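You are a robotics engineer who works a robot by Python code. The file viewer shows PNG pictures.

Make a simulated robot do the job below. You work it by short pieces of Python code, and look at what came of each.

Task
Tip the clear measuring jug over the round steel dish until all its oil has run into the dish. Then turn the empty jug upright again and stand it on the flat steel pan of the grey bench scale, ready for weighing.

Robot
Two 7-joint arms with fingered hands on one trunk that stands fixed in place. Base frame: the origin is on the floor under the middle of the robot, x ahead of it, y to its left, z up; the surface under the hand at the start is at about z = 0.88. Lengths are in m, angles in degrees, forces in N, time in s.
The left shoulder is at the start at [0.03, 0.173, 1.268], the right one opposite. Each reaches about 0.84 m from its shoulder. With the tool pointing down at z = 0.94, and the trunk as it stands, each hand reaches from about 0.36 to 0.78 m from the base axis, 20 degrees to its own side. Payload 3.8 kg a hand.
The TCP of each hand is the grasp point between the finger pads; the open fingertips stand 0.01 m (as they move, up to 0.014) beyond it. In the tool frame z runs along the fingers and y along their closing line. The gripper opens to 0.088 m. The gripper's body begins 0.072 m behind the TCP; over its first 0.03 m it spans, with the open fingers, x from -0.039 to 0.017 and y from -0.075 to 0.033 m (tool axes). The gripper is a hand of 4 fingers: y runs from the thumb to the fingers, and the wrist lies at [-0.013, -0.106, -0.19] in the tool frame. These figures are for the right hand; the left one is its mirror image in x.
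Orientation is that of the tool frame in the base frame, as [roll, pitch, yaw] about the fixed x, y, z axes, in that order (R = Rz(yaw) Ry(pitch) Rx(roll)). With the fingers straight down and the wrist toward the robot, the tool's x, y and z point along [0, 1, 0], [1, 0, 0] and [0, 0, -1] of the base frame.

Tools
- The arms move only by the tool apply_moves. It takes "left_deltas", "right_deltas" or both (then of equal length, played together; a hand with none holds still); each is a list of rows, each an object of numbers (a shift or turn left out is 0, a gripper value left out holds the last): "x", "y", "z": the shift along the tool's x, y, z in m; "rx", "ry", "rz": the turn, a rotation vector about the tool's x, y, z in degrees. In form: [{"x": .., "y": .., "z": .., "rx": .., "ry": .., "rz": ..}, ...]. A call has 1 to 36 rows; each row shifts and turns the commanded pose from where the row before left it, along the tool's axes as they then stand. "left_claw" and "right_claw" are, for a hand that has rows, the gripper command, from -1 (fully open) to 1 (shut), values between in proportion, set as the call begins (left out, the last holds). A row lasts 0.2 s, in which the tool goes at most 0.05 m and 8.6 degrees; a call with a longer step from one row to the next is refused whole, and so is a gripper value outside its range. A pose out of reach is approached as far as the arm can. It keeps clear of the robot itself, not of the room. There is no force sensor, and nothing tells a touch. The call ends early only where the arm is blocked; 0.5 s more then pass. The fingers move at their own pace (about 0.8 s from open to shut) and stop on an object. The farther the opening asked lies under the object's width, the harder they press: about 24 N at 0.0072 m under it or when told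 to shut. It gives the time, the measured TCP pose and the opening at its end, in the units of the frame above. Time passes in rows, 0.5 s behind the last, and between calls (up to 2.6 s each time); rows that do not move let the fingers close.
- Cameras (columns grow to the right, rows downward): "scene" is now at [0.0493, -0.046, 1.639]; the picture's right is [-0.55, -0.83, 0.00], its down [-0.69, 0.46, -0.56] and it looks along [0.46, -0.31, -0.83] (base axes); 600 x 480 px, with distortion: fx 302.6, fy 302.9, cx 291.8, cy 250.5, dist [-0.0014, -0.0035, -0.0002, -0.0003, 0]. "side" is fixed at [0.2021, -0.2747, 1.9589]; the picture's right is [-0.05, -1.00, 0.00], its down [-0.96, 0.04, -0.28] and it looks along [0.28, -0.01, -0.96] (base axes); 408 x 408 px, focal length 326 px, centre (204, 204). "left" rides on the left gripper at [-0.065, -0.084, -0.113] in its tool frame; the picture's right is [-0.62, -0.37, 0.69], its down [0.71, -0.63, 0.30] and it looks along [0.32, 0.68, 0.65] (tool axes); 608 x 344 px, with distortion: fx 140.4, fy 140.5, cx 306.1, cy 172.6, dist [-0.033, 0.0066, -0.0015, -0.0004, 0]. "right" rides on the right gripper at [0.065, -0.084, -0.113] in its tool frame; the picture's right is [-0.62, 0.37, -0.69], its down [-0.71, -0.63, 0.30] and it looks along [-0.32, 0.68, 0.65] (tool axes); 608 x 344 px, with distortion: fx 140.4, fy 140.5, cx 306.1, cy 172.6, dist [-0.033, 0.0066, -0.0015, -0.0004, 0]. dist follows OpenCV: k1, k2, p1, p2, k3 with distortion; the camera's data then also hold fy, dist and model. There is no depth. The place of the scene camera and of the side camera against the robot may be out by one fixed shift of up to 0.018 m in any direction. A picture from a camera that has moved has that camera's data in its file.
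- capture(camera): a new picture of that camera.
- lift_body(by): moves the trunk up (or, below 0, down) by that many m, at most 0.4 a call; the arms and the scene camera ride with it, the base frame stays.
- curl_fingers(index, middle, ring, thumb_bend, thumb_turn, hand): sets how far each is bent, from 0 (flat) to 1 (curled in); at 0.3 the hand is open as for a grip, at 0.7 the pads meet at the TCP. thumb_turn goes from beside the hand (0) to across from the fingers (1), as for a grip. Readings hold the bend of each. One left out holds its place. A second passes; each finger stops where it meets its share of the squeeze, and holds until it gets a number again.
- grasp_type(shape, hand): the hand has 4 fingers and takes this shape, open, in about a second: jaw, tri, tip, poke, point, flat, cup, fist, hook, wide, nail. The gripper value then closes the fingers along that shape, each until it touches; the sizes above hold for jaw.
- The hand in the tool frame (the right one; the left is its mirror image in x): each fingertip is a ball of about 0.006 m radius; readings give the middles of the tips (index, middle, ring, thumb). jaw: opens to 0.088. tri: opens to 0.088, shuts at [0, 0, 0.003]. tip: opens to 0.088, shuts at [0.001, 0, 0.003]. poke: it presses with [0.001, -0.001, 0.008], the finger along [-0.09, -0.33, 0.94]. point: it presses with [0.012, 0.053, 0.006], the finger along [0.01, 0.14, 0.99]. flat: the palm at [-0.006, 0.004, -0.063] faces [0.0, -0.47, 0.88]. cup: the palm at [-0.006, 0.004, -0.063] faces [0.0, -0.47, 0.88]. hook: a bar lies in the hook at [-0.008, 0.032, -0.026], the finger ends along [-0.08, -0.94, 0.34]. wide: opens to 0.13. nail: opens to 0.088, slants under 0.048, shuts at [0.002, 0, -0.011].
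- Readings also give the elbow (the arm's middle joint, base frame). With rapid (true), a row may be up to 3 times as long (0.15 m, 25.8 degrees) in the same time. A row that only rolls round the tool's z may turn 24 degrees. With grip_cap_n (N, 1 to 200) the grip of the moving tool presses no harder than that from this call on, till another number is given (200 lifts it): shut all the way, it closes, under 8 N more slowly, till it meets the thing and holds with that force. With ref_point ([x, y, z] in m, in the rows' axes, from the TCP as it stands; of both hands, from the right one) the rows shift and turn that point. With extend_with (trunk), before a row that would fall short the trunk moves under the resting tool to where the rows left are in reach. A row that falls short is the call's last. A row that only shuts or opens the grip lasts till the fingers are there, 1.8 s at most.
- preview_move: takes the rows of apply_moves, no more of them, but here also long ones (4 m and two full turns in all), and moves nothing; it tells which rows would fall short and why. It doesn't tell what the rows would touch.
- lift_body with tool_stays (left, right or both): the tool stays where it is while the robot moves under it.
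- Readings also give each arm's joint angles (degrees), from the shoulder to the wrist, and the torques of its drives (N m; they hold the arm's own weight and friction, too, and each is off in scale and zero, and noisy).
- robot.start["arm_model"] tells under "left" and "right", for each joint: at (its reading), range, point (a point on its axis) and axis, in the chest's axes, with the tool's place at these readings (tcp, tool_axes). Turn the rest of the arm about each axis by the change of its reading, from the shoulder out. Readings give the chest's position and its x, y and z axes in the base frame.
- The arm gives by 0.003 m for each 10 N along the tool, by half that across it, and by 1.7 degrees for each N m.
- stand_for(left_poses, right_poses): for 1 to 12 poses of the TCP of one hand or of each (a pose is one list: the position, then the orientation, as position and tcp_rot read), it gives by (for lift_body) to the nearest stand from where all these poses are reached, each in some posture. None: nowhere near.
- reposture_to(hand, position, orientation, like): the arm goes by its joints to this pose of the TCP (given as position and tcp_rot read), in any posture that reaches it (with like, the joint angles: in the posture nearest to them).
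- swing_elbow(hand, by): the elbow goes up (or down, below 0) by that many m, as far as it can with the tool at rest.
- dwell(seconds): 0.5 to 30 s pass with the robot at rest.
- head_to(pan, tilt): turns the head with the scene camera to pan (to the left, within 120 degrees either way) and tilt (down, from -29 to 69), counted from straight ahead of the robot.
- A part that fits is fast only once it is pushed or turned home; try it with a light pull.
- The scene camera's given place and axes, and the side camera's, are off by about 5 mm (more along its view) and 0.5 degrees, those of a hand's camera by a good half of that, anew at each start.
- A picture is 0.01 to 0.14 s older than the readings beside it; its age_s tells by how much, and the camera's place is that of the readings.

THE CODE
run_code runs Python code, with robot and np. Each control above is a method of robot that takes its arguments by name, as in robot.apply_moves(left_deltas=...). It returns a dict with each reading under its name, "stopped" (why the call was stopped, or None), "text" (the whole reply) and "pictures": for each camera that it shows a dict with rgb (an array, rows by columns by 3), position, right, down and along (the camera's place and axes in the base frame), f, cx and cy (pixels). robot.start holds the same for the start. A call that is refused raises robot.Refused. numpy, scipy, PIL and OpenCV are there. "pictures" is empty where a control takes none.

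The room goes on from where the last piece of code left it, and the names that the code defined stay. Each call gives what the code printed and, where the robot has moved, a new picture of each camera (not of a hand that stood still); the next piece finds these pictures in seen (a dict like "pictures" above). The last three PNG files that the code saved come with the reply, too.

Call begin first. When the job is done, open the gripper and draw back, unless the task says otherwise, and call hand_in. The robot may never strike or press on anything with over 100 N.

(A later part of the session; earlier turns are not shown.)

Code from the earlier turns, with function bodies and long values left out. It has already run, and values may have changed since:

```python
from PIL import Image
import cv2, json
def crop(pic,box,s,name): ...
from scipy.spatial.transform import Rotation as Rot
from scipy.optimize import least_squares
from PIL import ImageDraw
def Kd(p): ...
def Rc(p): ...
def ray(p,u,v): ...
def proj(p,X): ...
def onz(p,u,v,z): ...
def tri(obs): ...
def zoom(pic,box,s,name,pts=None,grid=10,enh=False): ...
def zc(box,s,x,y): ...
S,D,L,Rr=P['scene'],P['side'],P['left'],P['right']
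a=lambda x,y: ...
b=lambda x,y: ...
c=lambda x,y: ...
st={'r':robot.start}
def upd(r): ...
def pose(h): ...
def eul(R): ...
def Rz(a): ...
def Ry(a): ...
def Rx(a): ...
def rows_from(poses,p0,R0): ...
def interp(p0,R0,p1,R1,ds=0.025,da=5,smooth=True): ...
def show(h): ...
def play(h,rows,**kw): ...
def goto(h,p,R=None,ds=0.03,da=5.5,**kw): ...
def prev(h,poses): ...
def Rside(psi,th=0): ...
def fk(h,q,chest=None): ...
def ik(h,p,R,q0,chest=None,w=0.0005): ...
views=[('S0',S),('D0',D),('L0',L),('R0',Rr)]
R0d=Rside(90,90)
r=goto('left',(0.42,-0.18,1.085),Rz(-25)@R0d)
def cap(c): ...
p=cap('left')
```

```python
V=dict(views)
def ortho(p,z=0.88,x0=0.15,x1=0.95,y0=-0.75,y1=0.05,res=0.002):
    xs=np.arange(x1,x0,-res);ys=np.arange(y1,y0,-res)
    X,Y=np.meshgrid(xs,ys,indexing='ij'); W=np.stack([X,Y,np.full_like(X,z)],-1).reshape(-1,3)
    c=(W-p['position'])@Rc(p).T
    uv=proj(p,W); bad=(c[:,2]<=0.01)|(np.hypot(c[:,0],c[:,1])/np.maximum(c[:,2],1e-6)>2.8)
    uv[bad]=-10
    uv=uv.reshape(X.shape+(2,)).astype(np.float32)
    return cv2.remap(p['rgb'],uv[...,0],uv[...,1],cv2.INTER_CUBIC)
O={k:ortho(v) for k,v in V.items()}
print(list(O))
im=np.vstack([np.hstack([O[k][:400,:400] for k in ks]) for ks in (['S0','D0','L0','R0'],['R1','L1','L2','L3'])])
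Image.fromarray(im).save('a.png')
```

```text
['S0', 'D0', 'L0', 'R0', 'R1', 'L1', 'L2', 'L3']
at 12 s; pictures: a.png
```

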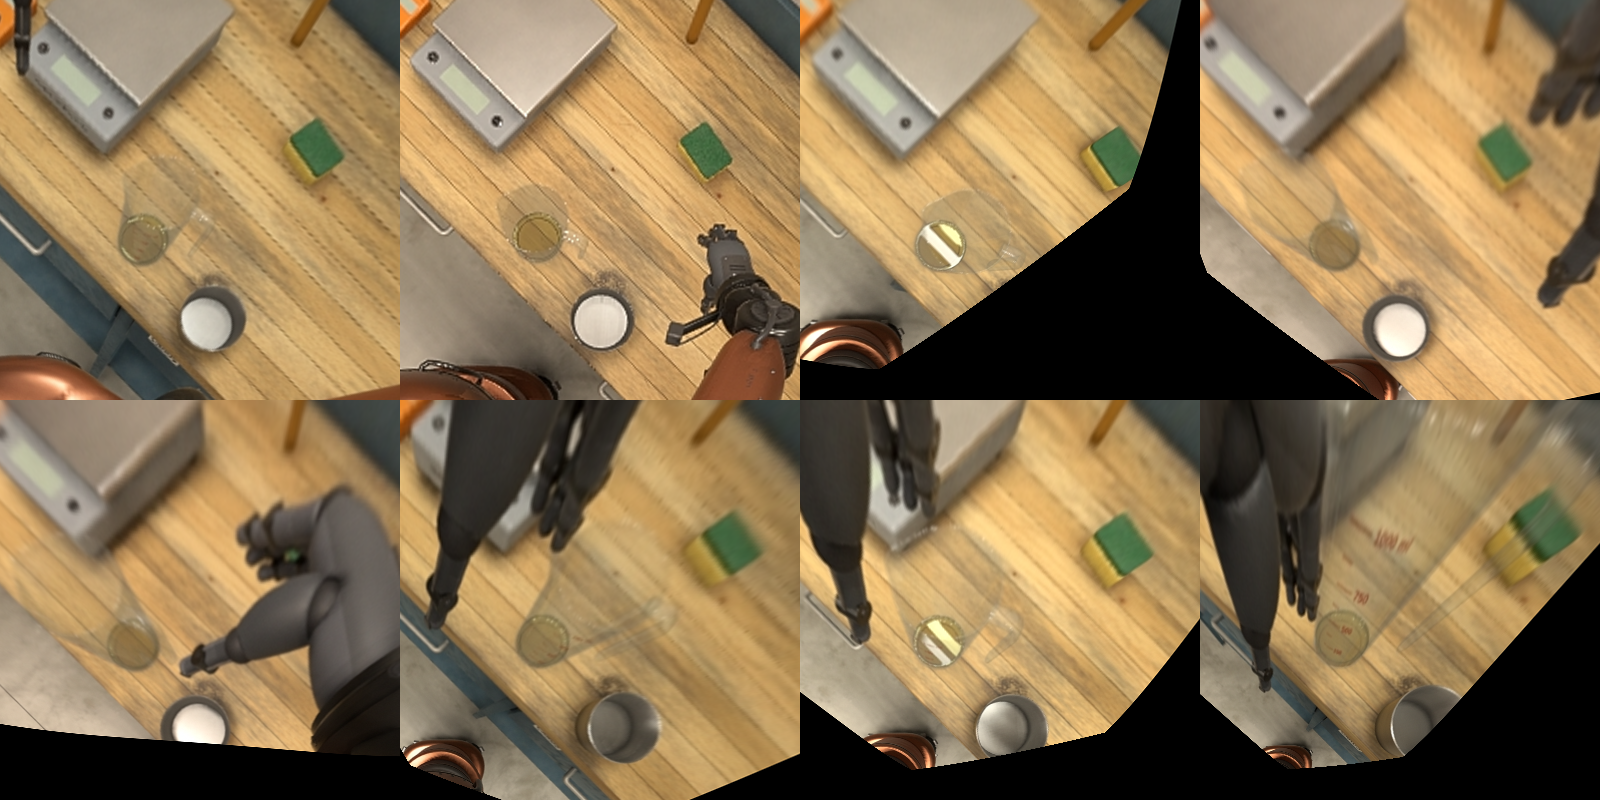

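```python
def Z(box,s,l): return [zc(box,s,x,y) for x,y in l]
circ={'dish':{'S0':Z((220,200),6,[(567,480),(600,405),(700,368),(800,410),(845,495),(815,575),(700,618),(600,565)]),
'D0':Z((150,175),8,[(463,715),(510,605),(615,560),(730,605),(775,720),(730,825),(615,872),(505,825)]),
'R0':Z((90,30),5,[(65,870),(130,760),(320,688),(470,730),(530,830),(450,960),(270,1012),(120,960)]),
'L1':Z((280,40),6,[(573,350),(620,235),(740,135),(890,93),(975,125),(990,180),(930,300),(800,392),(670,418),(600,398)]),
'L2':Z((420,70),5,[(157,370),(200,275),(350,165),(600,95),(850,75),(200,465),(350,555),(560,585),(800,565)]),
'L3':Z((250,20),5,[(752,170),(775,70),(830,0),(790,243),(900,270),(1000,262)])},
'oil':{'S0':Z((220,200),6,[(175,390),(210,325),(280,303),(350,330),(378,390)]),
'D0':Z((150,175),8,[(170,335),(210,250),(290,222),(370,255),(403,320)]),
'L0':Z((420,90),5,[(128,410),(180,340),(290,315),(400,345),(447,412),(400,480),(290,510),(180,485)]),
'L2':Z((290,105),8,[(453,690),(500,555),(635,495),(770,555),(820,665),(770,790),(635,845),(505,800)]),
'L3':Z((250,20),5,[(267,670),(310,555),(420,493),(480,530),(495,590),(450,690),(350,748),(290,730)]),
'L1':Z((280,40),6,[(305,750),(340,668),(435,623),(495,660),(513,725),(470,805),(390,833),(325,805)]),
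'R0':Z((90,30),5,[(315,420),(400,362),(510,395),(570,470),(480,540),(370,505)])},
'rim':{'L2':Z((290,105),8,[(260,310),(400,225),(560,280),(660,410),(650,540)]),
'L0':Z((420,90),5,[(350,135),(500,148),(580,178),(655,280),(630,345),(530,415)]),
'D0':Z((150,175),8,[(280,100),(412,180),(428,257),(147,355)]),
'S0':Z((220,200),6,[(250,115),(350,140),(390,200)]),
'L3':Z((250,20),5,[(160,138),(37,270),(130,320),(40,475)])}}
pts={'knot':{'S0':(283.7,214.2),'D0':(227,177.25),'L0':(466.9,103.1),'L2':(345.9,126.6)},
'spout':{'S0':zc((220,200),6,82,250),'D0':zc((150,175),8,97,200),'L0':zc((420,90),5,62,370),'L2':zc((290,105),8,115,745),'R0':zc((90,30),5,255,150)},
'hend':{'S0':zc((220,200),6,475,350),'D0':zc((150,175),8,495,420),'L2':zc((290,105),8,890,385),'L3':zc((250,20),5,495,345),'L1':zc((280,40),6,440,510),'R0':zc((90,30),5,532,592)},
'btnR':{'S0':zc((135,140),8,582,636),'D0':zc((100,55),7,430,706),'R0':zc((90,30),5,670,194),'L0':(380.3,144.7)},
'btnL':{'S0':zc((135,140),8,160,568),'D0':zc((100,55),7,187,495),'R0':zc((90,30),5,668,18),'L0':(336.5,153)},
'panFR':{'S0':zc((135,140),8,706,547),'D0':zc((100,55),7,541,686),'R0':zc((90,30),5,745,255),'L0':(392.5,130)},
'panFL':{'S0':zc((135,140),8,108,455),'D0':zc((100,55),7,190,385),'L0':(330,145)},
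'panBR':{'S0':zc((135,140),8,887,130),'D0':zc((100,55),7,873,363),'L0':(392,71),'R0':(293,108)},
'big':{'L2':zc((420,70),5,100,325),'L1':zc((280,40),6,562,408),'L3':zc((250,20),5,718,228),'D0':zc((150,175),8,640,525)}}
cams='SDLR'
def corr(p,x):
    q=dict(p); R=Rc(p).T
    q['position']=p['position']+R@x[:3]; R2=R@Rot.from_rotvec(x[3:]).as_matrix()
    q['right'],q['down'],q['along']=R2.T; return q
names=list(pts)
x0=np.r_[np.zeros(24),[0.3,-0.36,0.93,0.065],[0.46,-0.23,0.89,0.045],[0.46,-0.23,1.03,0.06],np.concatenate([tri([(V[k],*uv) for k,uv in pts[n].items()])[0] for n in names])]
def res(x,pr=False):
    C={k:corr(V[k],x[6*cams.index(k[0]):][:6]) for k in V}; out=[]
    for i,n in enumerate(circ):
        c=x[24+4*i:][:4]
        for k,l in circ[n].items():
            t=np.linspace(0,2*np.pi,361); uv=proj(C[k],np.c_[c[0]+c[3]*np.cos(t),c[1]+c[3]*np.sin(t),c[2]+0*t])
            e=[]
            for q in l:
                j=np.argmin(np.linalg.norm((uv[1:]+uv[:-1])/2-q,axis=1)); d=uv[j+1]-uv[j]; d/=np.linalg.norm(d); w=q-uv[j]
                e.append(d[0]*w[1]-d[1]*w[0])
            out+=list(np.array(e)/0.7)
            if pr: print(n,k,np.round(e,1))
    for i,n in enumerate(names):
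        for k,uv in pts[n].items():
            e=proj(C[k],x[36+3*i:][:3])[0]-uv; out+=list(e/(0.6 if n not in('big','spout','hend') else 1.2))
            if pr: print(n,k,np.round(e,1))
    for i,k in enumerate(cams):
        out+=list(x[6*i:][:3]/(0.011 if k in 'SD' else 0.002))+list(x[6*i+3:][:3]/np.radians(0.5 if k in 'SD' else 0.3))
    out.append((x[36+2]-x[36+3*names.index('big')+2])/0.0005)
    return np.array(out)
s=least_squares(res,x0,loss='soft_l1',x_scale=0.01); X=s.x; res(X,True)
for i,k in enumerate(cams): print(k,X[6*i:][:3],np.degrees(X[6*i+3:][:3]))
for i,n in enumerate(circ): print(n,X[24+4*i:][:4])
for i,n in enumerate(names): print(n,X[36+3*i:][:3])
CAL={k:X[6*i:][:6].copy() for i,k in enumerate(cams)}
```

```text
dish S0 [-0.3 -0.1  0.3 -0.  -0.  -0.5 -0.  -0.4]
dish D0 [-0.4 -0.7 -0.4  0.1 -0.1 -0.6 -0.6 -0.2]
dish R0 [ 0.2 -0.6  0.  -1.2 -1.2 -0.2  0.3 -1. ]
dish L1 [ 0.4  0.2  0.7  0.2 -0.2 -0.2  0.9  1.1  0.3  0.4]
dish L2 [ 0.2 -0.8  0.2  0.6  0.7 -0.1  1.1  0.8 -0.1]
dish L3 [-0.5  1.1 -0.2 -0.3  0.   0.4]
oil S0 [-0.5  0.1 -0.1 -0.5 -0.5]
oil D0 [ 0.1  0.3  0.1 -0.3 -0.5]
oil L0 [-0.8 -0.8 -0.4 -0.1  0.1 -0.5 -0.5 -0.5]
oil L2 [ 0.6  1.2  0.4 -1.  -0.6 -0.6 -1.2 -0.2]
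oil L3 [0.2 0.6 0.3 0.4 2.1 2.1 0.7 0.1]
oil L1 [ 0.2  0.3  0.3 -0.4  0.9  1.2 -0.2 -0.4]
oil R0 [ 0.2  0.4 -0.   0.3  0.1  0.1]
rim L2 [ 0.3  1.9 -1.6  0.6 -0.2]
rim L0 [ 0.3 -0.2 -0.3  0.   0.4 -0.1]
rim D0 [-0.   0.1 -0.2 -0.3]
rim S0 [-0.2  0.1 -0.4]
rim L3 [ 0.  -0.3  0.6 -0.8]
knot S0 [-0.3 -0.3]
knot D0 [ 0.1 -0. ]
knot L0 [ 0.  -0.1]
knot L2 [0.4 0.3]
spout S0 [ 0.3 -0.1]
spout D0 [ 0.2 -2.1]
spout L0 [0.4 1.4]
spout L2 [2.8 0.6]
spout R0 [33.2 -7.8]
hend S0 [-1.  -1.4]
hend D0 [-0.2 -1.1]
hend L2 [-0.9 -0.2]
hend L3 [ 0.8 -0.3]
hend L1 [1. 0.]
hend R0 [-0.9  0.5]
btnR S0 [ 0.1 -0.1]
btnR D0 [-0.   0.1]
btnR R0 [-0.1  0.1]
btnR L0 [-0.2 -0.1]
btnL S0 [-0.  -0.1]
btnL D0 [ 0. -0.]
btnL R0 [-0.3  0.1]
btnL L0 [-0.  -0.2]
panFR S0 [0.1 0.1]
panFR D0 [-0.   0.3]
panFR R0 [-0.3  0.1]
panFR L0 [-0.6 -1.1]
panFL S0 [0.1 0.3]
panFL D0 [0.1 0.1]
panFL L0 [-0.9 -0.4]
panBR S0 [-0.1  0.1]
panBR D0 [-0.3 -0.1]
panBR L0 [0.3 0.1]
panBR R0 [0.8 0.1]
big L2 [0.2 0.4]
big L1 [-1.7  0.8]
big L3 [ 0.7 -0.7]
big D0 [-0.7 -1.2]
S [-0.0003  0.0031 -0.0013] [-0.1476 -0.0231 -0.1028]
D [-0.0013  0.0048  0.0012] [-0.4249  0.1955 -0.1337]
L [ 0.0016 -0.001   0.0013] [-0.0176 -0.0261 -0.2084]
R [ 0.0046 -0.0008  0.0002] [-0.0492  0.274  -0.0018]
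dish [ 0.2951 -0.353   0.9225  0.062 ]
oil [ 0.4598 -0.2278  0.8942  0.0498]
rim [ 0.4589 -0.2268  1.0293  0.0594]
knot [ 0.5975 -0.3764  0.8845]
spout [ 0.4902 -0.1639  1.0235]
hend [ 0.4188 -0.3104  0.9188]
btnR [ 0.6645 -0.1524  0.9408]
btnL [ 0.785  -0.0327  0.9393]
panFR [ 0.6659 -0.2069  0.9542]
panFL [ 0.8405 -0.0354  0.9486]
panBR [ 0.8347 -0.3753  0.9558]
big [ 0.3797 -0.3681  0.8844]
at 12 s; pictures: none, as the robot has not moved
```

```python
C={k:corr(V[k],CAL[k[0]]) for k in V}
JC=np.array([0.459,-0.227,0.884]); PSI=64.2
ud=np.array([np.cos(np.radians(PSI)),np.sin(np.radians(PSI)),0]); vd=np.array([-ud[1],ud[0],0]); zd=np.array([0,0,1.])
def plane(p,o,a,b,ra,rb,res=0.0003,tick=0.01):
    A=np.arange(ra[0],ra[1],res*np.sign(ra[1]-ra[0]));B=np.arange(rb[0],rb[1],res*np.sign(rb[1]-rb[0]))
    BB,AA=np.meshgrid(B,A,indexing='ij'); W=o+AA[...,None]*a+BB[...,None]*b
    uv=proj(p,W.reshape(-1,3)).reshape(AA.shape+(2,)).astype(np.float32)
    im=cv2.remap(p['rgb'],uv[...,0],uv[...,1],cv2.INTER_CUBIC).astype(float)
    lo,hi=np.percentile(im,2,axis=(0,1)),np.percentile(im,99,axis=(0,1))
    im=Image.fromarray(np.clip((im-lo)/(hi-lo)*255,0,255).astype(np.uint8)); d=ImageDraw.Draw(im)
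    ta=np.arange(np.ceil(min(ra)/tick),max(ra)/tick)*tick; tb=np.arange(np.ceil(min(rb)/tick),max(rb)/tick)*tick
    for t in ta: x=abs(t-ra[0])/res; d.text((x-8,2),'%d'%round(t*1000),fill='red')
    for t in tb: y=abs(t-rb[0])/res; d.text((2,y-5),'%d'%round(t*1000),fill='red')
    for t in ta:
        for w in tb: x=abs(t-ra[0])/res;y=abs(w-rb[0])/res; d.ellipse([x-1,y-1,x+1,y+1],fill='blue')
    return np.array(im)
Image.fromarray(np.hstack([plane(C[k],JC,-ud,zd,(0.03,0.13),(0.17,0.0)) for k in ['L3','L2','L1','S0']])).save('a.png')
Image.fromarray(np.hstack([plane(C[k],JC+zd*0.135,-ud,vd,(0.03,0.13),(-0.05,0.05)) for k in ['L0','L2','D0','S0']])).save('b.png')
Image.fromarray(np.hstack([plane(C[k],JC-ud*0.095,-vd,zd,(-0.05,0.05),(0.17,0)) for k in ['R0','R1','L0']])).save('c.png')
for k in C: print(k,(C[k]['position']-JC)@np.array([-ud,vd,zd]).T)
```

```text
S0 [0.0146 0.4508 0.7544]
D0 [0.1553 0.215  1.0724]
L0 [-0.0971  0.13    0.4953]
R0 [0.256  0.1087 0.4264]
R1 [0.2389 0.0792 0.3376]
L1 [-0.0871  0.2225  0.3192]
L2 [0.0427 0.1367 0.3146]
L3 [0.0131 0.2002 0.183 ]
at 12 s; pictures: a.png, b.png, c.png
```

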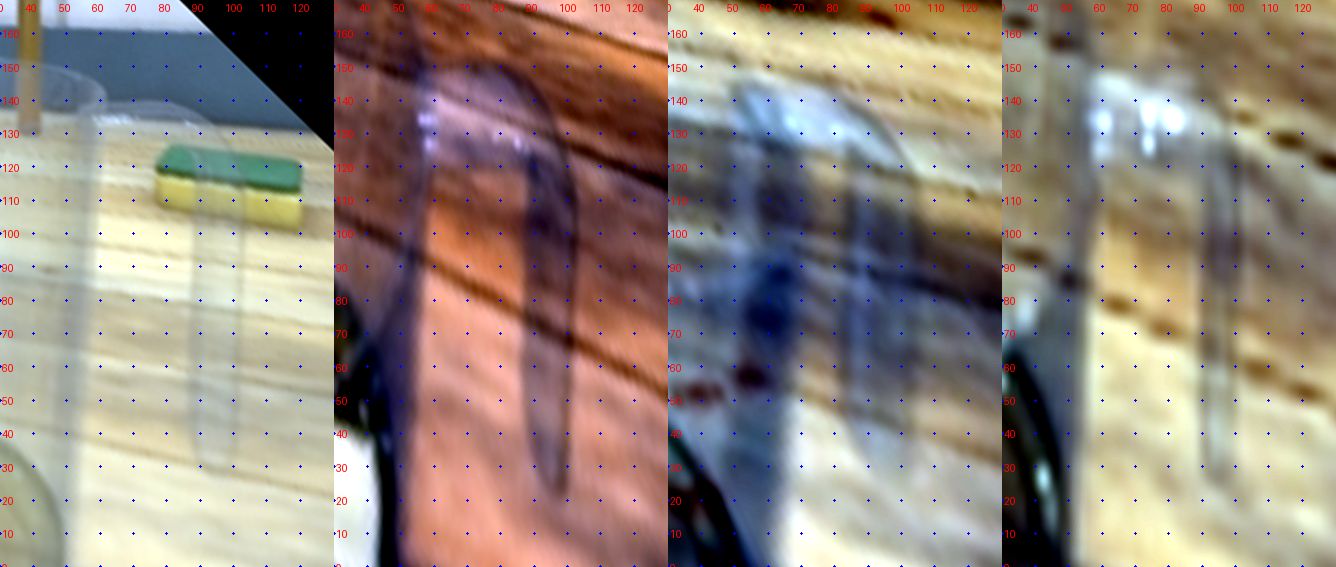

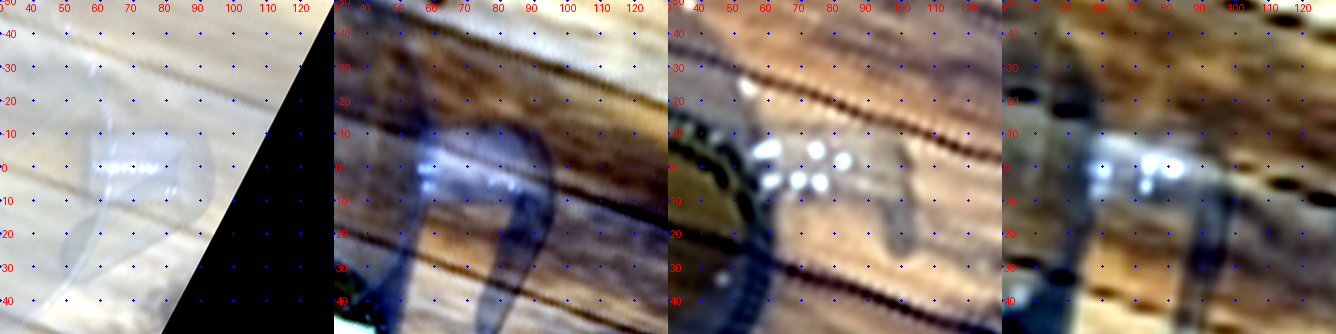

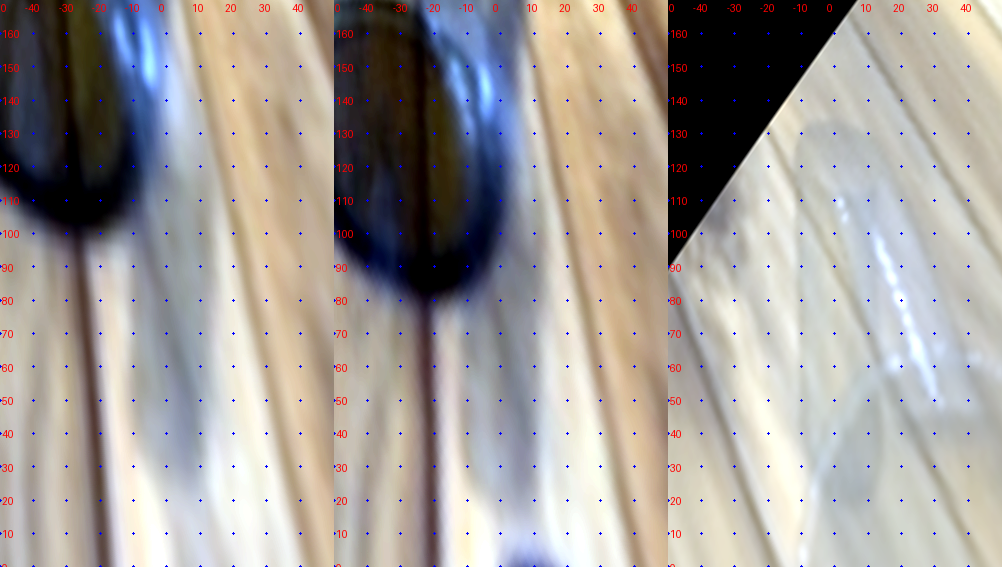

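```python
goto('left',(0.39,-0.08,1.08),Rz(-45)@R0d)
r=upd(robot.grasp_type(shape='hook',hand='right')); print(r['text'])
TZ=0.884
def hookpose(center,psi,dpsi=28,th=0,rad=0.101,h=0.095,tan=0.0):
    # palm point on the handle's outer face
    u=np.array([np.cos(np.radians(psi)),np.sin(np.radians(psi)),0]); v=np.array([-u[1],u[0],0])
    R=Rside(psi-dpsi,0)
    R=Rot.from_rotvec(-u*np.radians(-th)).as_matrix()@R
    return center-u*rad+v*tan+zd*h-R@np.array([-0.006,0.004,-0.063]),R
pg,Rg=hookpose(JC,PSI); print(pg,eul(Rg))
q=st['r']['right_joint angles']
for cz in (1.268,1.17,1.35):
    q,e=ik('right',pg,Rg,st['r']['right_joint angles'],chest=[0,0,cz]); print(cz,q.round(0),round(e,4),fk('right',q,[0,0,cz])[2][[3,5]].round(3).tolist())
prev('right',[(pg+[0,0,0.1],Rg),(pg,Rg)]);
```

```text
t 14.3 left [0.3919, -0.0794, 1.0813] [179.6, 0.2, 45.1] w 0.0876 q [-15.3, 40.6, 14.9, 127.3, 43.8, -18.9, -70.4] elb [0.2557, 0.1845, 1.4998] stop None
t: 15.9
left_position: [0.3914, -0.079, 1.0809]
left_tcp_rot: [179.6, 0.2, 45.1]
left_gripper_width: 0.0876
left_shape: jaw
left_bend: [0.3, 0.3, 0.3, 0.3, 0.97]
left_fingertips: [[-0.0054, 0.049, 0.0017], [0.0097, 0.0493, 0.0025], [0.0225, 0.0504, -0.0004], [0.0002, -0.05, 0.0014]]
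left_joint angles: [-15.2, 40.6, 15.0, 127.4, 43.7, -19.1, -70.2]
left_joint torques: [-3.85, -11.05, 3.08, -2.33, -0.06, -0.06, 0.02]
left_elbow: [0.2557, 0.1845, 1.4998]
right_position: [0.381, -0.3977, 1.0988]
right_tcp_rot: [179.9, -50.0, 64.2]
right_gripper_width: 0.04
right_shape: hook
right_bend: [0.59, 0.51, 0.55, 0.34, 0.15]
right_fingertips: [[0.0074, 0.0284, -0.0135], [-0.0088, 0.0322, -0.0076], [-0.024, 0.0283, -0.0109], [0.041, 0.0412, -0.0352]]
right_joint angles: [50.5, 25.2, -10.6, 119.8, -92.7, -52.3, 84.4]
right_joint torques: [-2.67, -12.44, 1.15, -2.98, 0.12, -0.74, -0.15]
right_elbow: [0.1316, -0.3934, 1.479]
trunk travel left (down, up): [-0.275, 0.315]
chest position: [-0.0006, 0.0001, 1.2675]
chest axes: [[1.0, 0.0, -0.0002], [0.0, 1.0, 0.0001], [0.0002, -0.0001, 1.0]]
head pan, tilt: [-33.6, 56.3]
solution.py:74: UserWarning: Gimbal lock detected. Setting third angle to zero since it is not possible to uniquely determine all angles.
[ 0.4635 -0.2775  0.985 ] [-143.8  -90.     0. ]
1.268 [ 56.  73.  10. 116. -51. -88.  58.] 0.0 [[0.212, -0.44, 1.237], [0.248, -0.304, 0.972]]
1.17 [ 50.  55.   9. 131. -44. -89.  61.] 0.0001 [[0.217, -0.428, 1.244], [0.248, -0.304, 0.972]]
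1.35 [ 60.  87.  11.  99. -58. -84.  59.] 0.0 [[0.197, -0.428, 1.241], [0.248, -0.304, 0.972]]
every row is in reach
right fingertips at the last pose, as now bent (base frame): [[0.468, -0.31, 0.992], [0.476, -0.309, 0.976], [0.471, -0.308, 0.961], [0.459, -0.333, 1.026]]
at 16 s; pictures: scene, right, left, side
```

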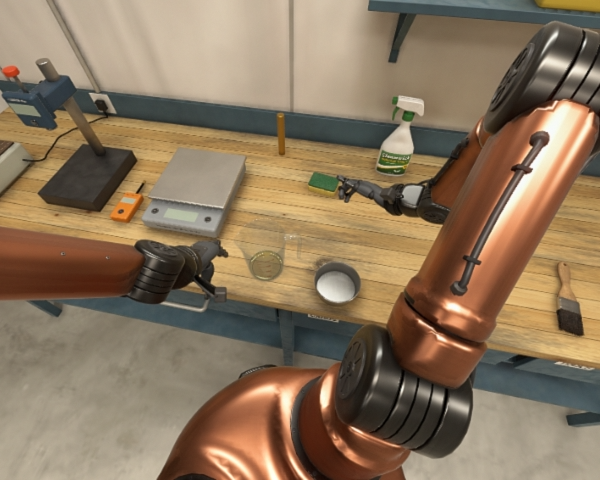

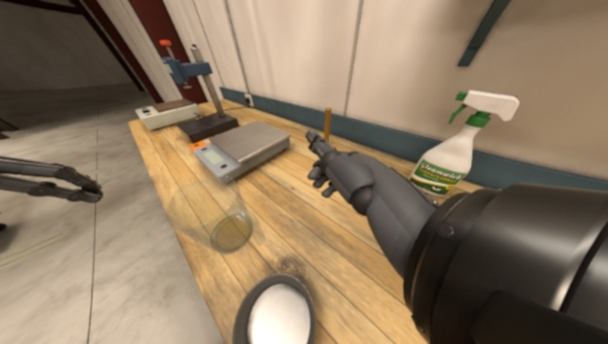

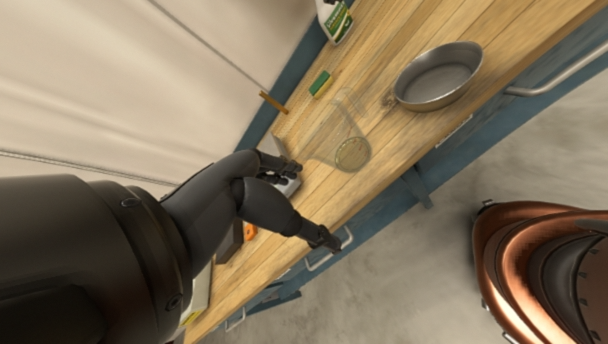

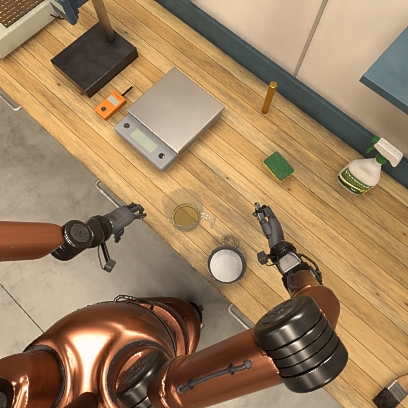

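```python
import warnings; warnings.filterwarnings('ignore')
sc=seen['scene']['position']
pt=np.array([0.36,-0.27,1.33])
xx=sc-(pt+[-0.03,-0.03,0]); xx/=np.linalg.norm(xx)
zz=np.array([np.cos(np.radians(50)),np.sin(np.radians(50)),0]); zz-=xx*(zz@xx); zz/=np.linalg.norm(zz)
Rv=np.array([xx,np.cross(zz,xx),zz]).T
r=prev('right',[((0.40,-0.33,1.22),Rside(50,10)),(pt,Rv)])
print(ik('right',pt,Rv,st['r']['right_joint angles']))
```

```text
every row is in reach
right fingertips at the last pose, as now bent (base frame): [[0.36, -0.29, 1.357], [0.376, -0.295, 1.35], [0.38, -0.304, 1.337], [0.333, -0.293, 1.389]]
(array([  50.3948,   12.8904,   -0.5689,  143.9244,  -75.4439, -103.0666,   49.4574]), np.float64(4.186404315953967e-05))
at 16 s; pictures: scene, side
```

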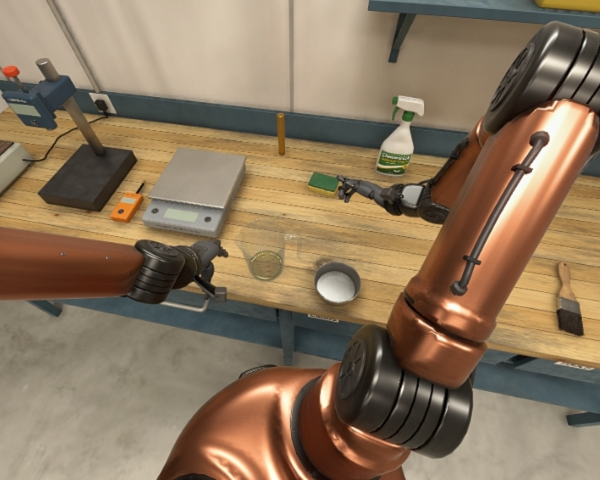

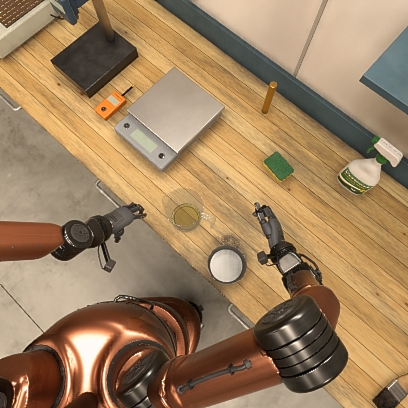

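```python
goto('right',(0.40,-0.33,1.22),Rside(50,10))
goto('right',pt,Rv)
def handview(res=0.0004,x=-0.005):
    p=corr(cap('scene'),CAL['S']); o,R=pose('right')
    return plane(p,o+R[:,0]*x,R[:,1],R[:,2],(-0.07,0.09),(0.03,-0.13),res=res)
ims=[]
for g in (-1,-0.3,0.3,1):
    r=upd(robot.apply_moves(right_deltas=[{}]*3,right_claw=g)); print(g,r['right_gripper_width'],r['right_bend'],r['right_fingertips'])
    ims.append(handview())
Image.fromarray(np.vstack([np.hstack(ims[:2]),np.hstack(ims[2:])])).resize((1200,1200),Image.BICUBIC).save('a.png')
```

```text
t 18.4 right [0.3999, -0.3315, 1.2206] [179.5, -80.2, 50.5] w 0.04 q [50.6, 14.7, -3.7, 138.0, -70.9, -68.4, 90.6] elb [0.1014, -0.3623, 1.5193] stop None
t 21.4 right [0.3591, -0.2694, 1.3296] [91.7, -39.1, 137.5] w 0.04 q [50.8, 12.7, -0.3, 144.3, -75.5, -102.9, 49.0] elb [0.0985, -0.3561, 1.5291] stop None
-1 0.04 [0.59, 0.53, 0.58, 0.77, 0.14] [[0.0074, 0.0284, -0.0135], [-0.0084, 0.0312, -0.0087], [-0.0239, 0.0273, -0.0129], [0.0413, 0.0396, -0.0348]]
-0.3 0.0256 [0.77, 0.74, 0.76, 0.78, 0.13] [[0.0072, 0.0135, -0.0231], [-0.0099, 0.0158, -0.019], [-0.0238, 0.0104, -0.0228], [0.04, 0.0415, -0.0353]]
0.3 0.0142 [0.85, 0.83, 0.84, 0.74, 0.13] [[0.0061, 0.0061, -0.0328], [-0.0082, 0.0082, -0.029], [-0.0234, 0.0044, -0.0338], [0.0414, 0.0404, -0.0352]]
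1 0.0001 [0.98, 0.96, 0.95, 0.79, 0.13] [[0.0069, 0.003, -0.0475], [-0.0098, 0.0025, -0.0445], [-0.0228, -0.0002, -0.0477], [0.0341, 0.0439, -0.0359]]
at 26 s; pictures: scene, right, side, a.png
```

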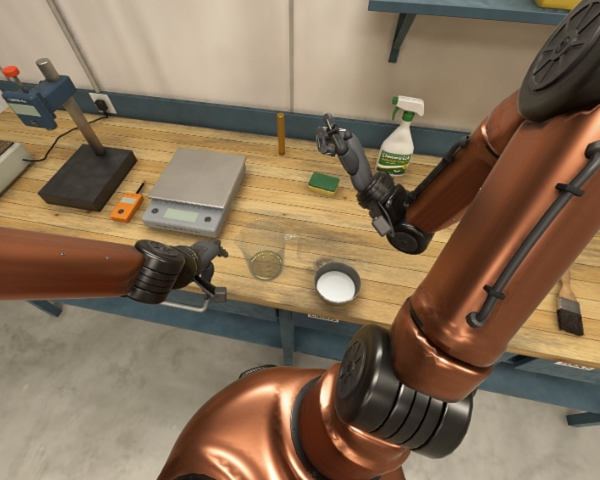

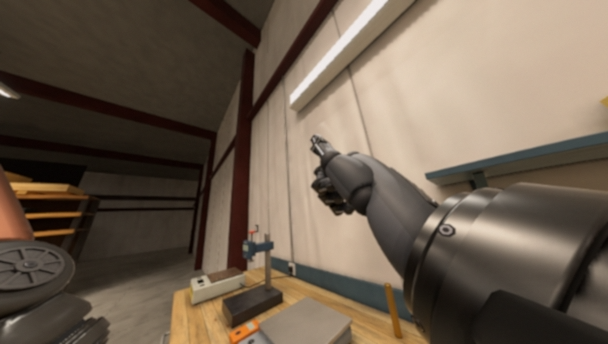

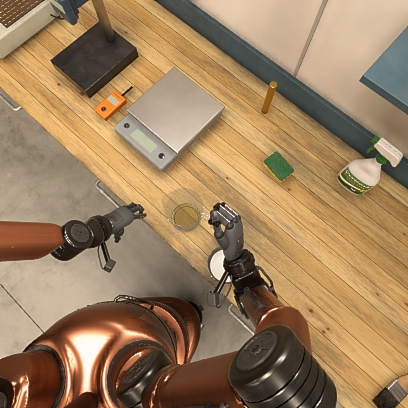

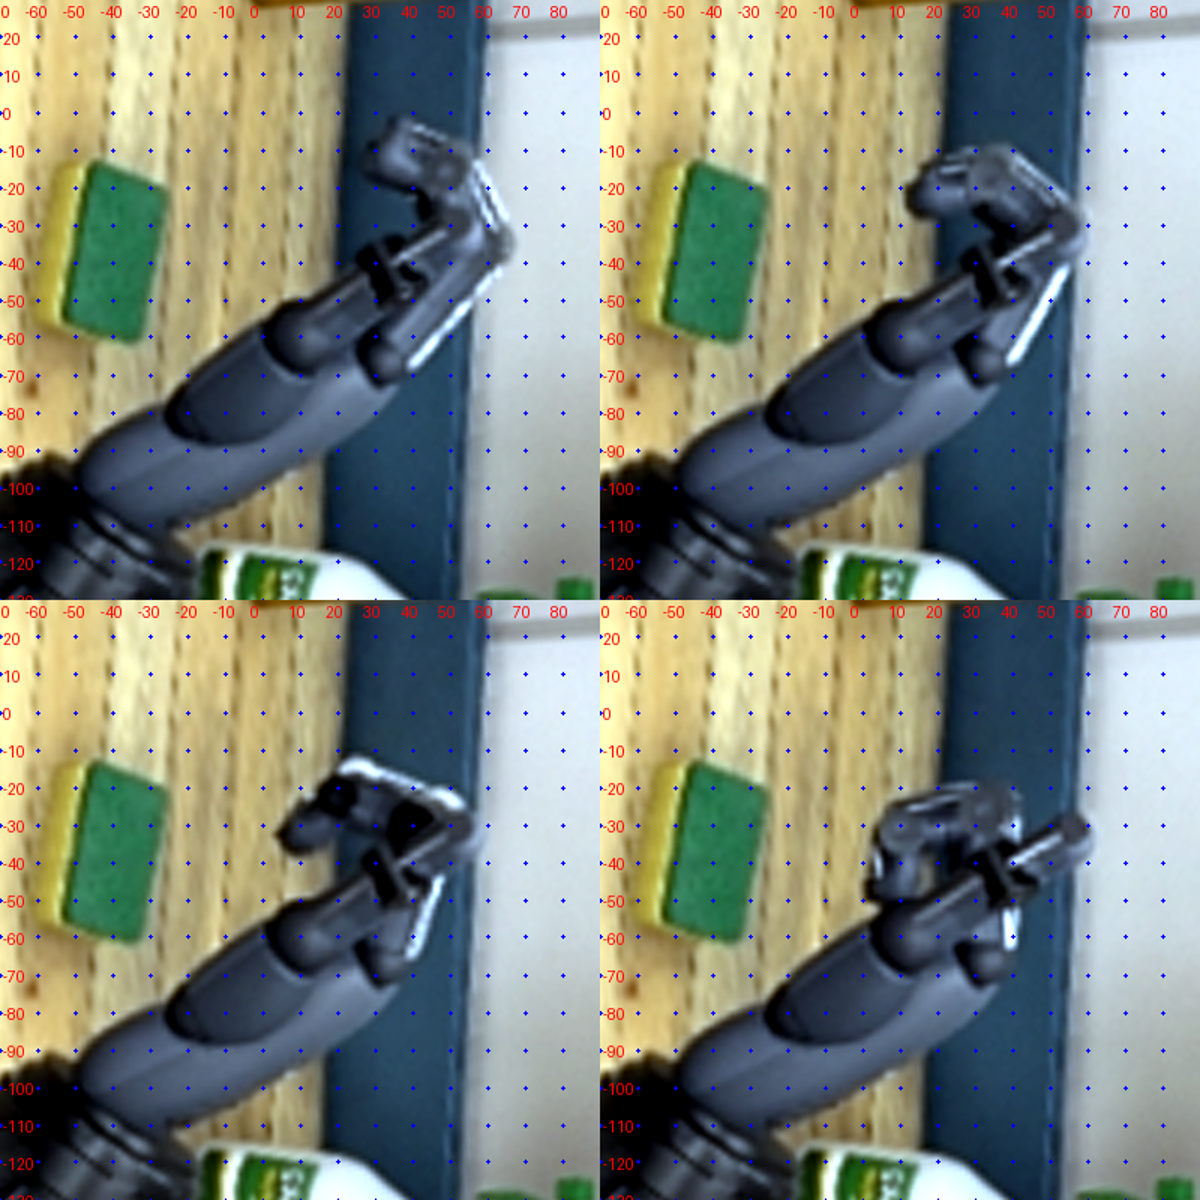

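```python
r=upd(robot.apply_moves(right_deltas=[{}]*2,right_claw=-1))
pg,Rg=hookpose(JC,PSI,rad=0.102,h=0.098,tan=0.013); print(pg,pg[2]-TZ)
Rj=Rz(PSI)  # jug frame: x to spout, z up, origin base centre
G_R=Rj.T@Rg; G_p=Rj.T@(pg-JC)
LIP=np.array([0.070,0,0.141]); DC=np.array([0.295,-0.353,0.9225])
def tool_from_jug(pj,Rj): return pj+Rj@G_p,Rj@G_R
def pourpose(psi,th,back=0.012,hl=0.022):
    Rj=Rz(psi)@Ry(th); u=Rz(psi)[:,0]
    lip=DC-u*back+zd*hl
    return tool_from_jug(lip-Rj@LIP,Rj)
qg,e=ik('right',pg,Rg,[56,73,10,116,-51,-88,58]); print(qg.round(0),e)
for cz in (1.268,1.40):
  for psi in (90,110,130,150):
    q=qg
    for th in (0,40,70,95,120):
        p_,R_=pourpose(psi,th,hl=0.022+max(0,70-th)/70*0.14); q,e=ik('right',p_,R_,q,chest=[0,0,cz])
        print(cz,psi,th,q.round(0),round(e,3),fk('right',q,[0,0,cz])[2][[3,5]].round(2).tolist())
for cz in (1.268,1.15):
  for psi in (30,45,60,75):
    p_,R_=tool_from_jug(np.array([0.825,-0.205,0.953]),Rz(psi)); q,e=ik('right',p_,R_,qg,chest=[0,0,cz]); print('place',cz,psi,q.round(0),round(e,3))
```

```text
[ 0.4514 -0.2727  0.988 ] 0.10399999999999998
[ 56.  72.   9. 118. -52. -90.  56.] 1.3474544468221318e-06
1.268 90 0 [  66.   58.  -19.   89.  -94. -102.  104.] 0.0 [[0.14, -0.48, 1.31], [0.13, -0.6, 1.03]]
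1.268 90 40 [ 59.  44. -25. 103. -93. -87.  67.] 0.0 [[0.15, -0.45, 1.39], [0.13, -0.57, 1.12]]
1.268 90 70 [ 51.  36. -28. 124. -80. -75.  28.] 0.0 [[0.15, -0.42, 1.44], [0.13, -0.49, 1.15]]
1.268 90 95 [ 40.  28. -30. 145. -61. -74. -10.] 0.0 [[0.15, -0.39, 1.48], [0.13, -0.39, 1.18]]
1.268 90 120 [ 47.  37. -23. 147. -65. -87. -41.] 0.346 [[0.17, -0.41, 1.43], [0.12, -0.37, 1.14]]
1.268 110 0 [  58.   66.  -23.   67.  -99. -109.  116.] 0.0 [[0.18, -0.46, 1.27], [0.22, -0.64, 1.03]]
1.268 110 40 [  51.   52.  -28.   85. -102.  -94.   77.] 0.0 [[0.19, -0.44, 1.36], [0.21, -0.62, 1.12]]
1.268 110 70 [ 45.  41. -30. 109. -96. -79.  37.] 0.0 [[0.18, -0.42, 1.42], [0.18, -0.54, 1.15]]
1.268 110 95 [ 39.  29. -32. 133. -83. -72.  -1.] 0.0 [[0.16, -0.39, 1.47], [0.15, -0.45, 1.18]]
1.268 110 120 [ 41.  33. -31. 147. -74. -81. -42.] 0.106 [[0.17, -0.4, 1.46], [0.12, -0.38, 1.16]]
1.268 130 0 [  56.   76.  -16.   41. -110. -115.  130.] 0.0 [[0.2, -0.44, 1.22], [0.32, -0.65, 1.03]]
1.268 130 40 [  51.   58.  -18.   67. -118.  -97.   85.] 0.0 [[0.21, -0.44, 1.32], [0.31, -0.63, 1.12]]
1.268 130 70 [  49.   43.  -18.   95. -116.  -78.   45.] 0.0 [[0.18, -0.43, 1.4], [0.25, -0.57, 1.15]]
1.268 130 95 [  50.   30.  -17.  121. -107.  -68.    8.] 0.0 [[0.14, -0.41, 1.46], [0.19, -0.49, 1.18]]
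1.268 130 120 [ 54.  28. -17. 140. -93. -69. -38.] 0.0 [[0.13, -0.41, 1.47], [0.13, -0.42, 1.17]]
1.268 150 0 [  60.   87.   39.   23. -164. -115.  147.] 0.101 [[0.21, -0.42, 1.17], [0.4, -0.62, 1.05]]
1.268 150 40 [  63.   69.   31.   48. -164.  -97.  106.] 0.0 [[0.19, -0.46, 1.26], [0.4, -0.61, 1.12]]
1.268 150 70 [  77.   54.   37.   83. -164.  -70.   73.] 0.0 [[0.11, -0.48, 1.33], [0.33, -0.57, 1.15]]
1.268 150 95 [  96.   45.   51.  109. -162.  -52.   46.] 0.0 [[0.03, -0.48, 1.38], [0.25, -0.52, 1.18]]
1.268 150 120 [ 119.   50.   64.  128. -164.  -38.   17.] 0.0 [[-0.07, -0.47, 1.37], [0.16, -0.47, 1.17]]
1.4 90 0 [  69.   82.  -20.   62.  -88. -102.  106.] 0.0 [[0.13, -0.47, 1.3], [0.13, -0.6, 1.03]]
1.4 90 40 [ 60.  68. -27.  86. -84. -91.  63.] 0.0 [[0.17, -0.47, 1.39], [0.13, -0.57, 1.12]]
1.4 90 70 [ 51.  62. -31. 109. -69. -86.  22.] 0.0 [[0.2, -0.44, 1.43], [0.13, -0.49, 1.15]]
1.4 90 95 [ 40.  60. -32. 130. -51. -92. -13.] 0.0 [[0.24, -0.41, 1.46], [0.13, -0.39, 1.18]]
1.4 90 120 [  33.   71.  -26.  141.  -28. -111.  -44.] 0.0 [[0.29, -0.37, 1.41], [0.13, -0.29, 1.17]]
1.4 110 0 [  67.   98.  -25.   21.  -90. -109.  130.] 0.001 [[0.14, -0.42, 1.23], [0.22, -0.64, 1.04]]
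1.4 110 40 [ 54.  75. -33.  66. -91. -97.  74.] 0.0 [[0.2, -0.44, 1.36], [0.21, -0.62, 1.12]]
1.4 110 70 [ 45.  66. -37.  95. -82. -88.  30.] 0.0 [[0.23, -0.43, 1.42], [0.18, -0.54, 1.15]]
1.4 110 95 [ 37.  61. -39. 120. -69. -90.  -9.] 0.0 [[0.25, -0.4, 1.46], [0.15, -0.45, 1.18]]
1.4 110 120 [  34.   68.  -36.  135.  -53. -105.  -48.] 0.0 [[0.28, -0.38, 1.42], [0.11, -0.35, 1.17]]
1.4 130 0 [  62.   99.  -26.   13.  -96. -108.  134.] 0.206 [[0.16, -0.41, 1.23], [0.29, -0.63, 1.07]]
1.4 130 40 [  61.  100.  -29.    2.  -99. -109.  106.] 0.063 [[0.16, -0.41, 1.22], [0.32, -0.64, 1.11]]
1.4 130 70 [  62.  102.  -29.    2. -100. -114.   79.] 0.437 [[0.16, -0.4, 1.21], [0.31, -0.63, 1.08]]
1.4 130 95 [ 28.  68. -51. 108. -80. -97.  -4.] 0.0 [[0.29, -0.37, 1.43], [0.19, -0.49, 1.18]]
1.4 130 120 [  29.   72.  -48.  126.  -71. -106.  -45.] 0.0 [[0.29, -0.36, 1.41], [0.13, -0.42, 1.17]]
1.4 150 0 [  54.   98.  -26.   13. -107. -109.  132.] 0.374 [[0.2, -0.4, 1.24], [0.36, -0.6, 1.09]]
1.4 150 40 [  51.   94.  -28.   13. -112. -109.   96.] 0.079 [[0.22, -0.4, 1.26], [0.39, -0.6, 1.13]]
1.4 150 70 [  42.   72.  -28.   66. -116.  -90.   41.] 0.0 [[0.25, -0.41, 1.39], [0.33, -0.57, 1.15]]
1.4 150 95 [  43.   58.  -26.   97. -111.  -79.    1.] 0.0 [[0.23, -0.42, 1.46], [0.25, -0.52, 1.18]]
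1.4 150 120 [  50.   56.  -24.  114. -104.  -76.  -42.] 0.0 [[0.2, -0.44, 1.47], [0.16, -0.47, 1.17]]
place 1.268 30 [ 17. 100.  44.  35.  -3. -61.  31.] 0.0
place 1.268 45 [ 22.  93.  34.  42. -11. -49.  45.] 0.0
place 1.268 60 [ 22.  93.  25.  31. -34. -33.  74.] 0.0
place 1.268 75 [ 19.  98.   7.  13. -63. -25. 120.] 0.143
place 1.15 30 [ 19.  82.  45.  56.   8. -68.  22.] 0.0
place 1.15 45 [ 22.  75.  34.  61.   2. -52.  36.] 0.0
place 1.15 60 [ 23.  73.  26.  55. -18. -35.  60.] 0.0
place 1.15 75 [ 19.  80.  10.  31. -65. -28. 120.] 0.0
at 27 s; pictures: scene, right, side
```

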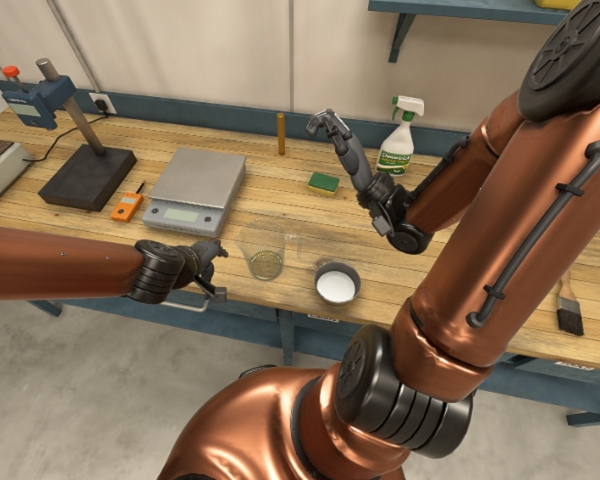

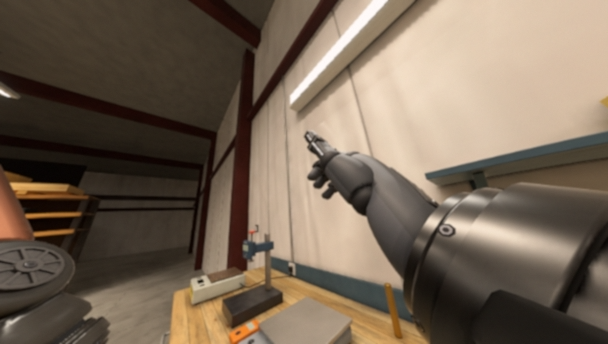

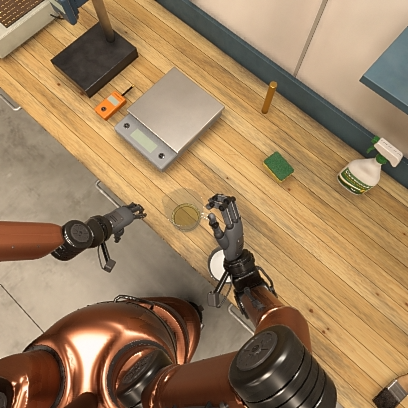

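```python
goto('right',pg-ud*0.04+zd*0.17,Rg)
goto('right',pg-ud*0.04+zd*0.06,Rg,ds=0.02)
goto('left',(0.40,-0.07,0.97),Rz(-45)@R0d)
```

```text
t 30.6 right [0.4356, -0.3085, 1.1582] [-107.7, -89.7, -35.9] w 0.04 q [49.2, 36.6, 3.7, 140.6, -45.7, -86.4, 70.7] elb [0.1795, -0.41, 1.4352] stop None
t 32.8 right [0.4345, -0.3085, 1.0474] [45.3, -89.9, 170.8] w 0.04 q [52.1, 59.0, 1.2, 127.1, -50.9, -93.5, 64.5] elb [0.2108, -0.4375, 1.3163] stop None
t 34.3 left [0.3997, -0.0718, 0.9706] [-179.8, 0.2, 45.2] w 0.0876 q [-3.1, 60.2, 18.8, 122.7, 25.8, -31.0, -66.1] elb [0.3277, 0.1942, 1.4001] stop None
at 34 s; pictures: scene, right, left, side
```

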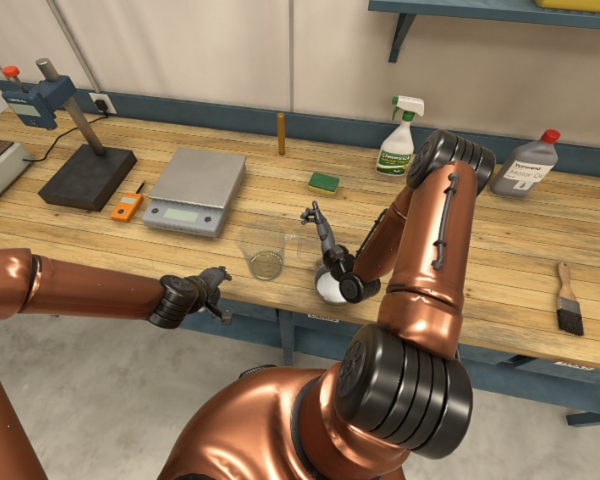

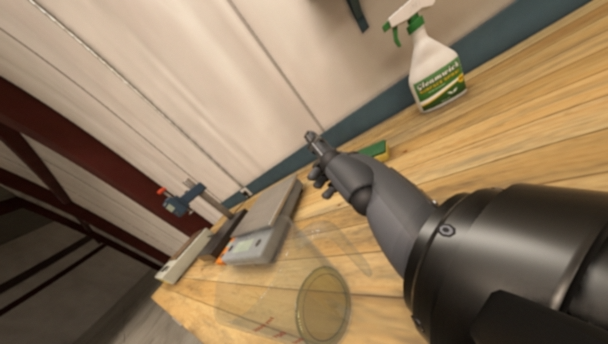

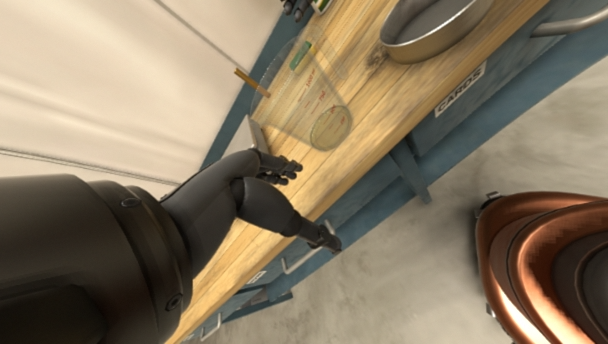

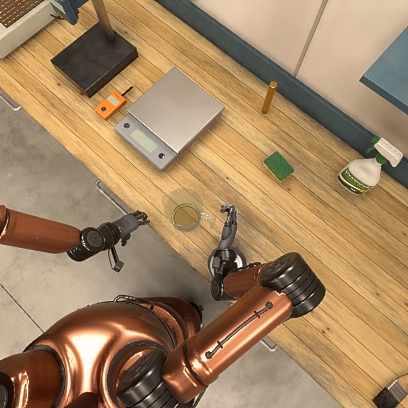

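```python
CAML=np.array([-0.065,-0.084,-0.113])
def leftcam(cpos,yaw,tilt=0):
    R=Rz(yaw+25)@Ry(-tilt)@Rz(-25)@R0d
    return np.array(cpos)-R@CAML,R
p_,R_=leftcam((0.33,-0.02,1.03),-105,20); print(p_)
prev('left',[(p_,R_)]); print(ik('left',p_,R_,st['r']['left_joint angles']))
```

```text
[ 0.3767 -0.1499  0.9592]
every row is in reach
left fingertips at the last pose, as now bent (base frame): [[0.359, -0.193, 0.971], [0.372, -0.198, 0.973], [0.385, -0.2, 0.978], [0.391, -0.104, 0.943]]
(array([  15.1266,   78.7625,   35.9132,  102.9673,   -3.173 ,   11.448 , -107.226 ]), np.float64(5.918972892237714e-05))
at 34 s; pictures: scene, side
```

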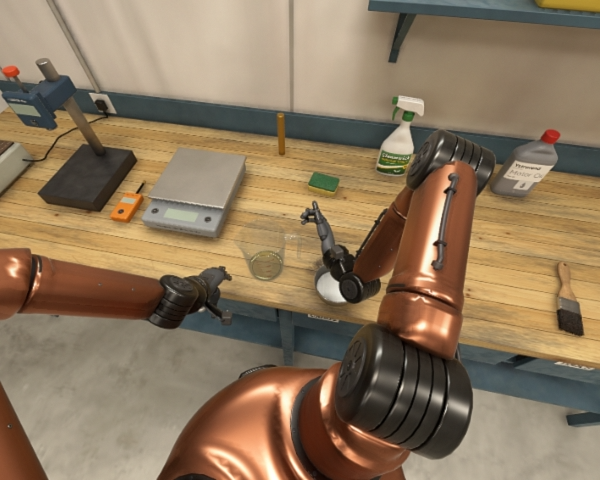

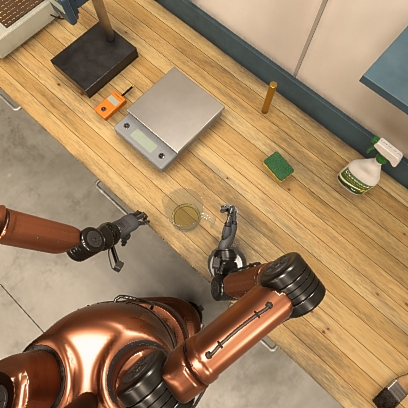

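```python
upd(robot.grasp_type(shape='fist',hand='left'))
p_,R_=leftcam((0.29,-0.02,1.03),-95,20); print(p_)
goto('left',p_,R_)
p=corr(cap('left'),CAL['L'])
wr=fk('right',st['r']['right_joint angles'])[2][5]; print(wr)
Image.fromarray(plane(p,np.array([wr[0],wr[1],TZ]),np.array([1.,0,0]),zd,(0.25,-0.1),(0.28,0.0),res=0.0004,tick=0.02)).save('a.png')
```

```text
[ 0.3585 -0.1398  0.9592]
t 39.2 left [0.3598, -0.1385, 0.9582] [161.7, -8.3, -3.7] w 0.0 q [17.5, 76.7, 34.6, 113.9, -23.5, -5.0, -82.6] elb [0.34, 0.2643, 1.2824] stop None
[ 0.2174 -0.3344  1.0343]
at 39 s; pictures: scene, left, side, a.png
```

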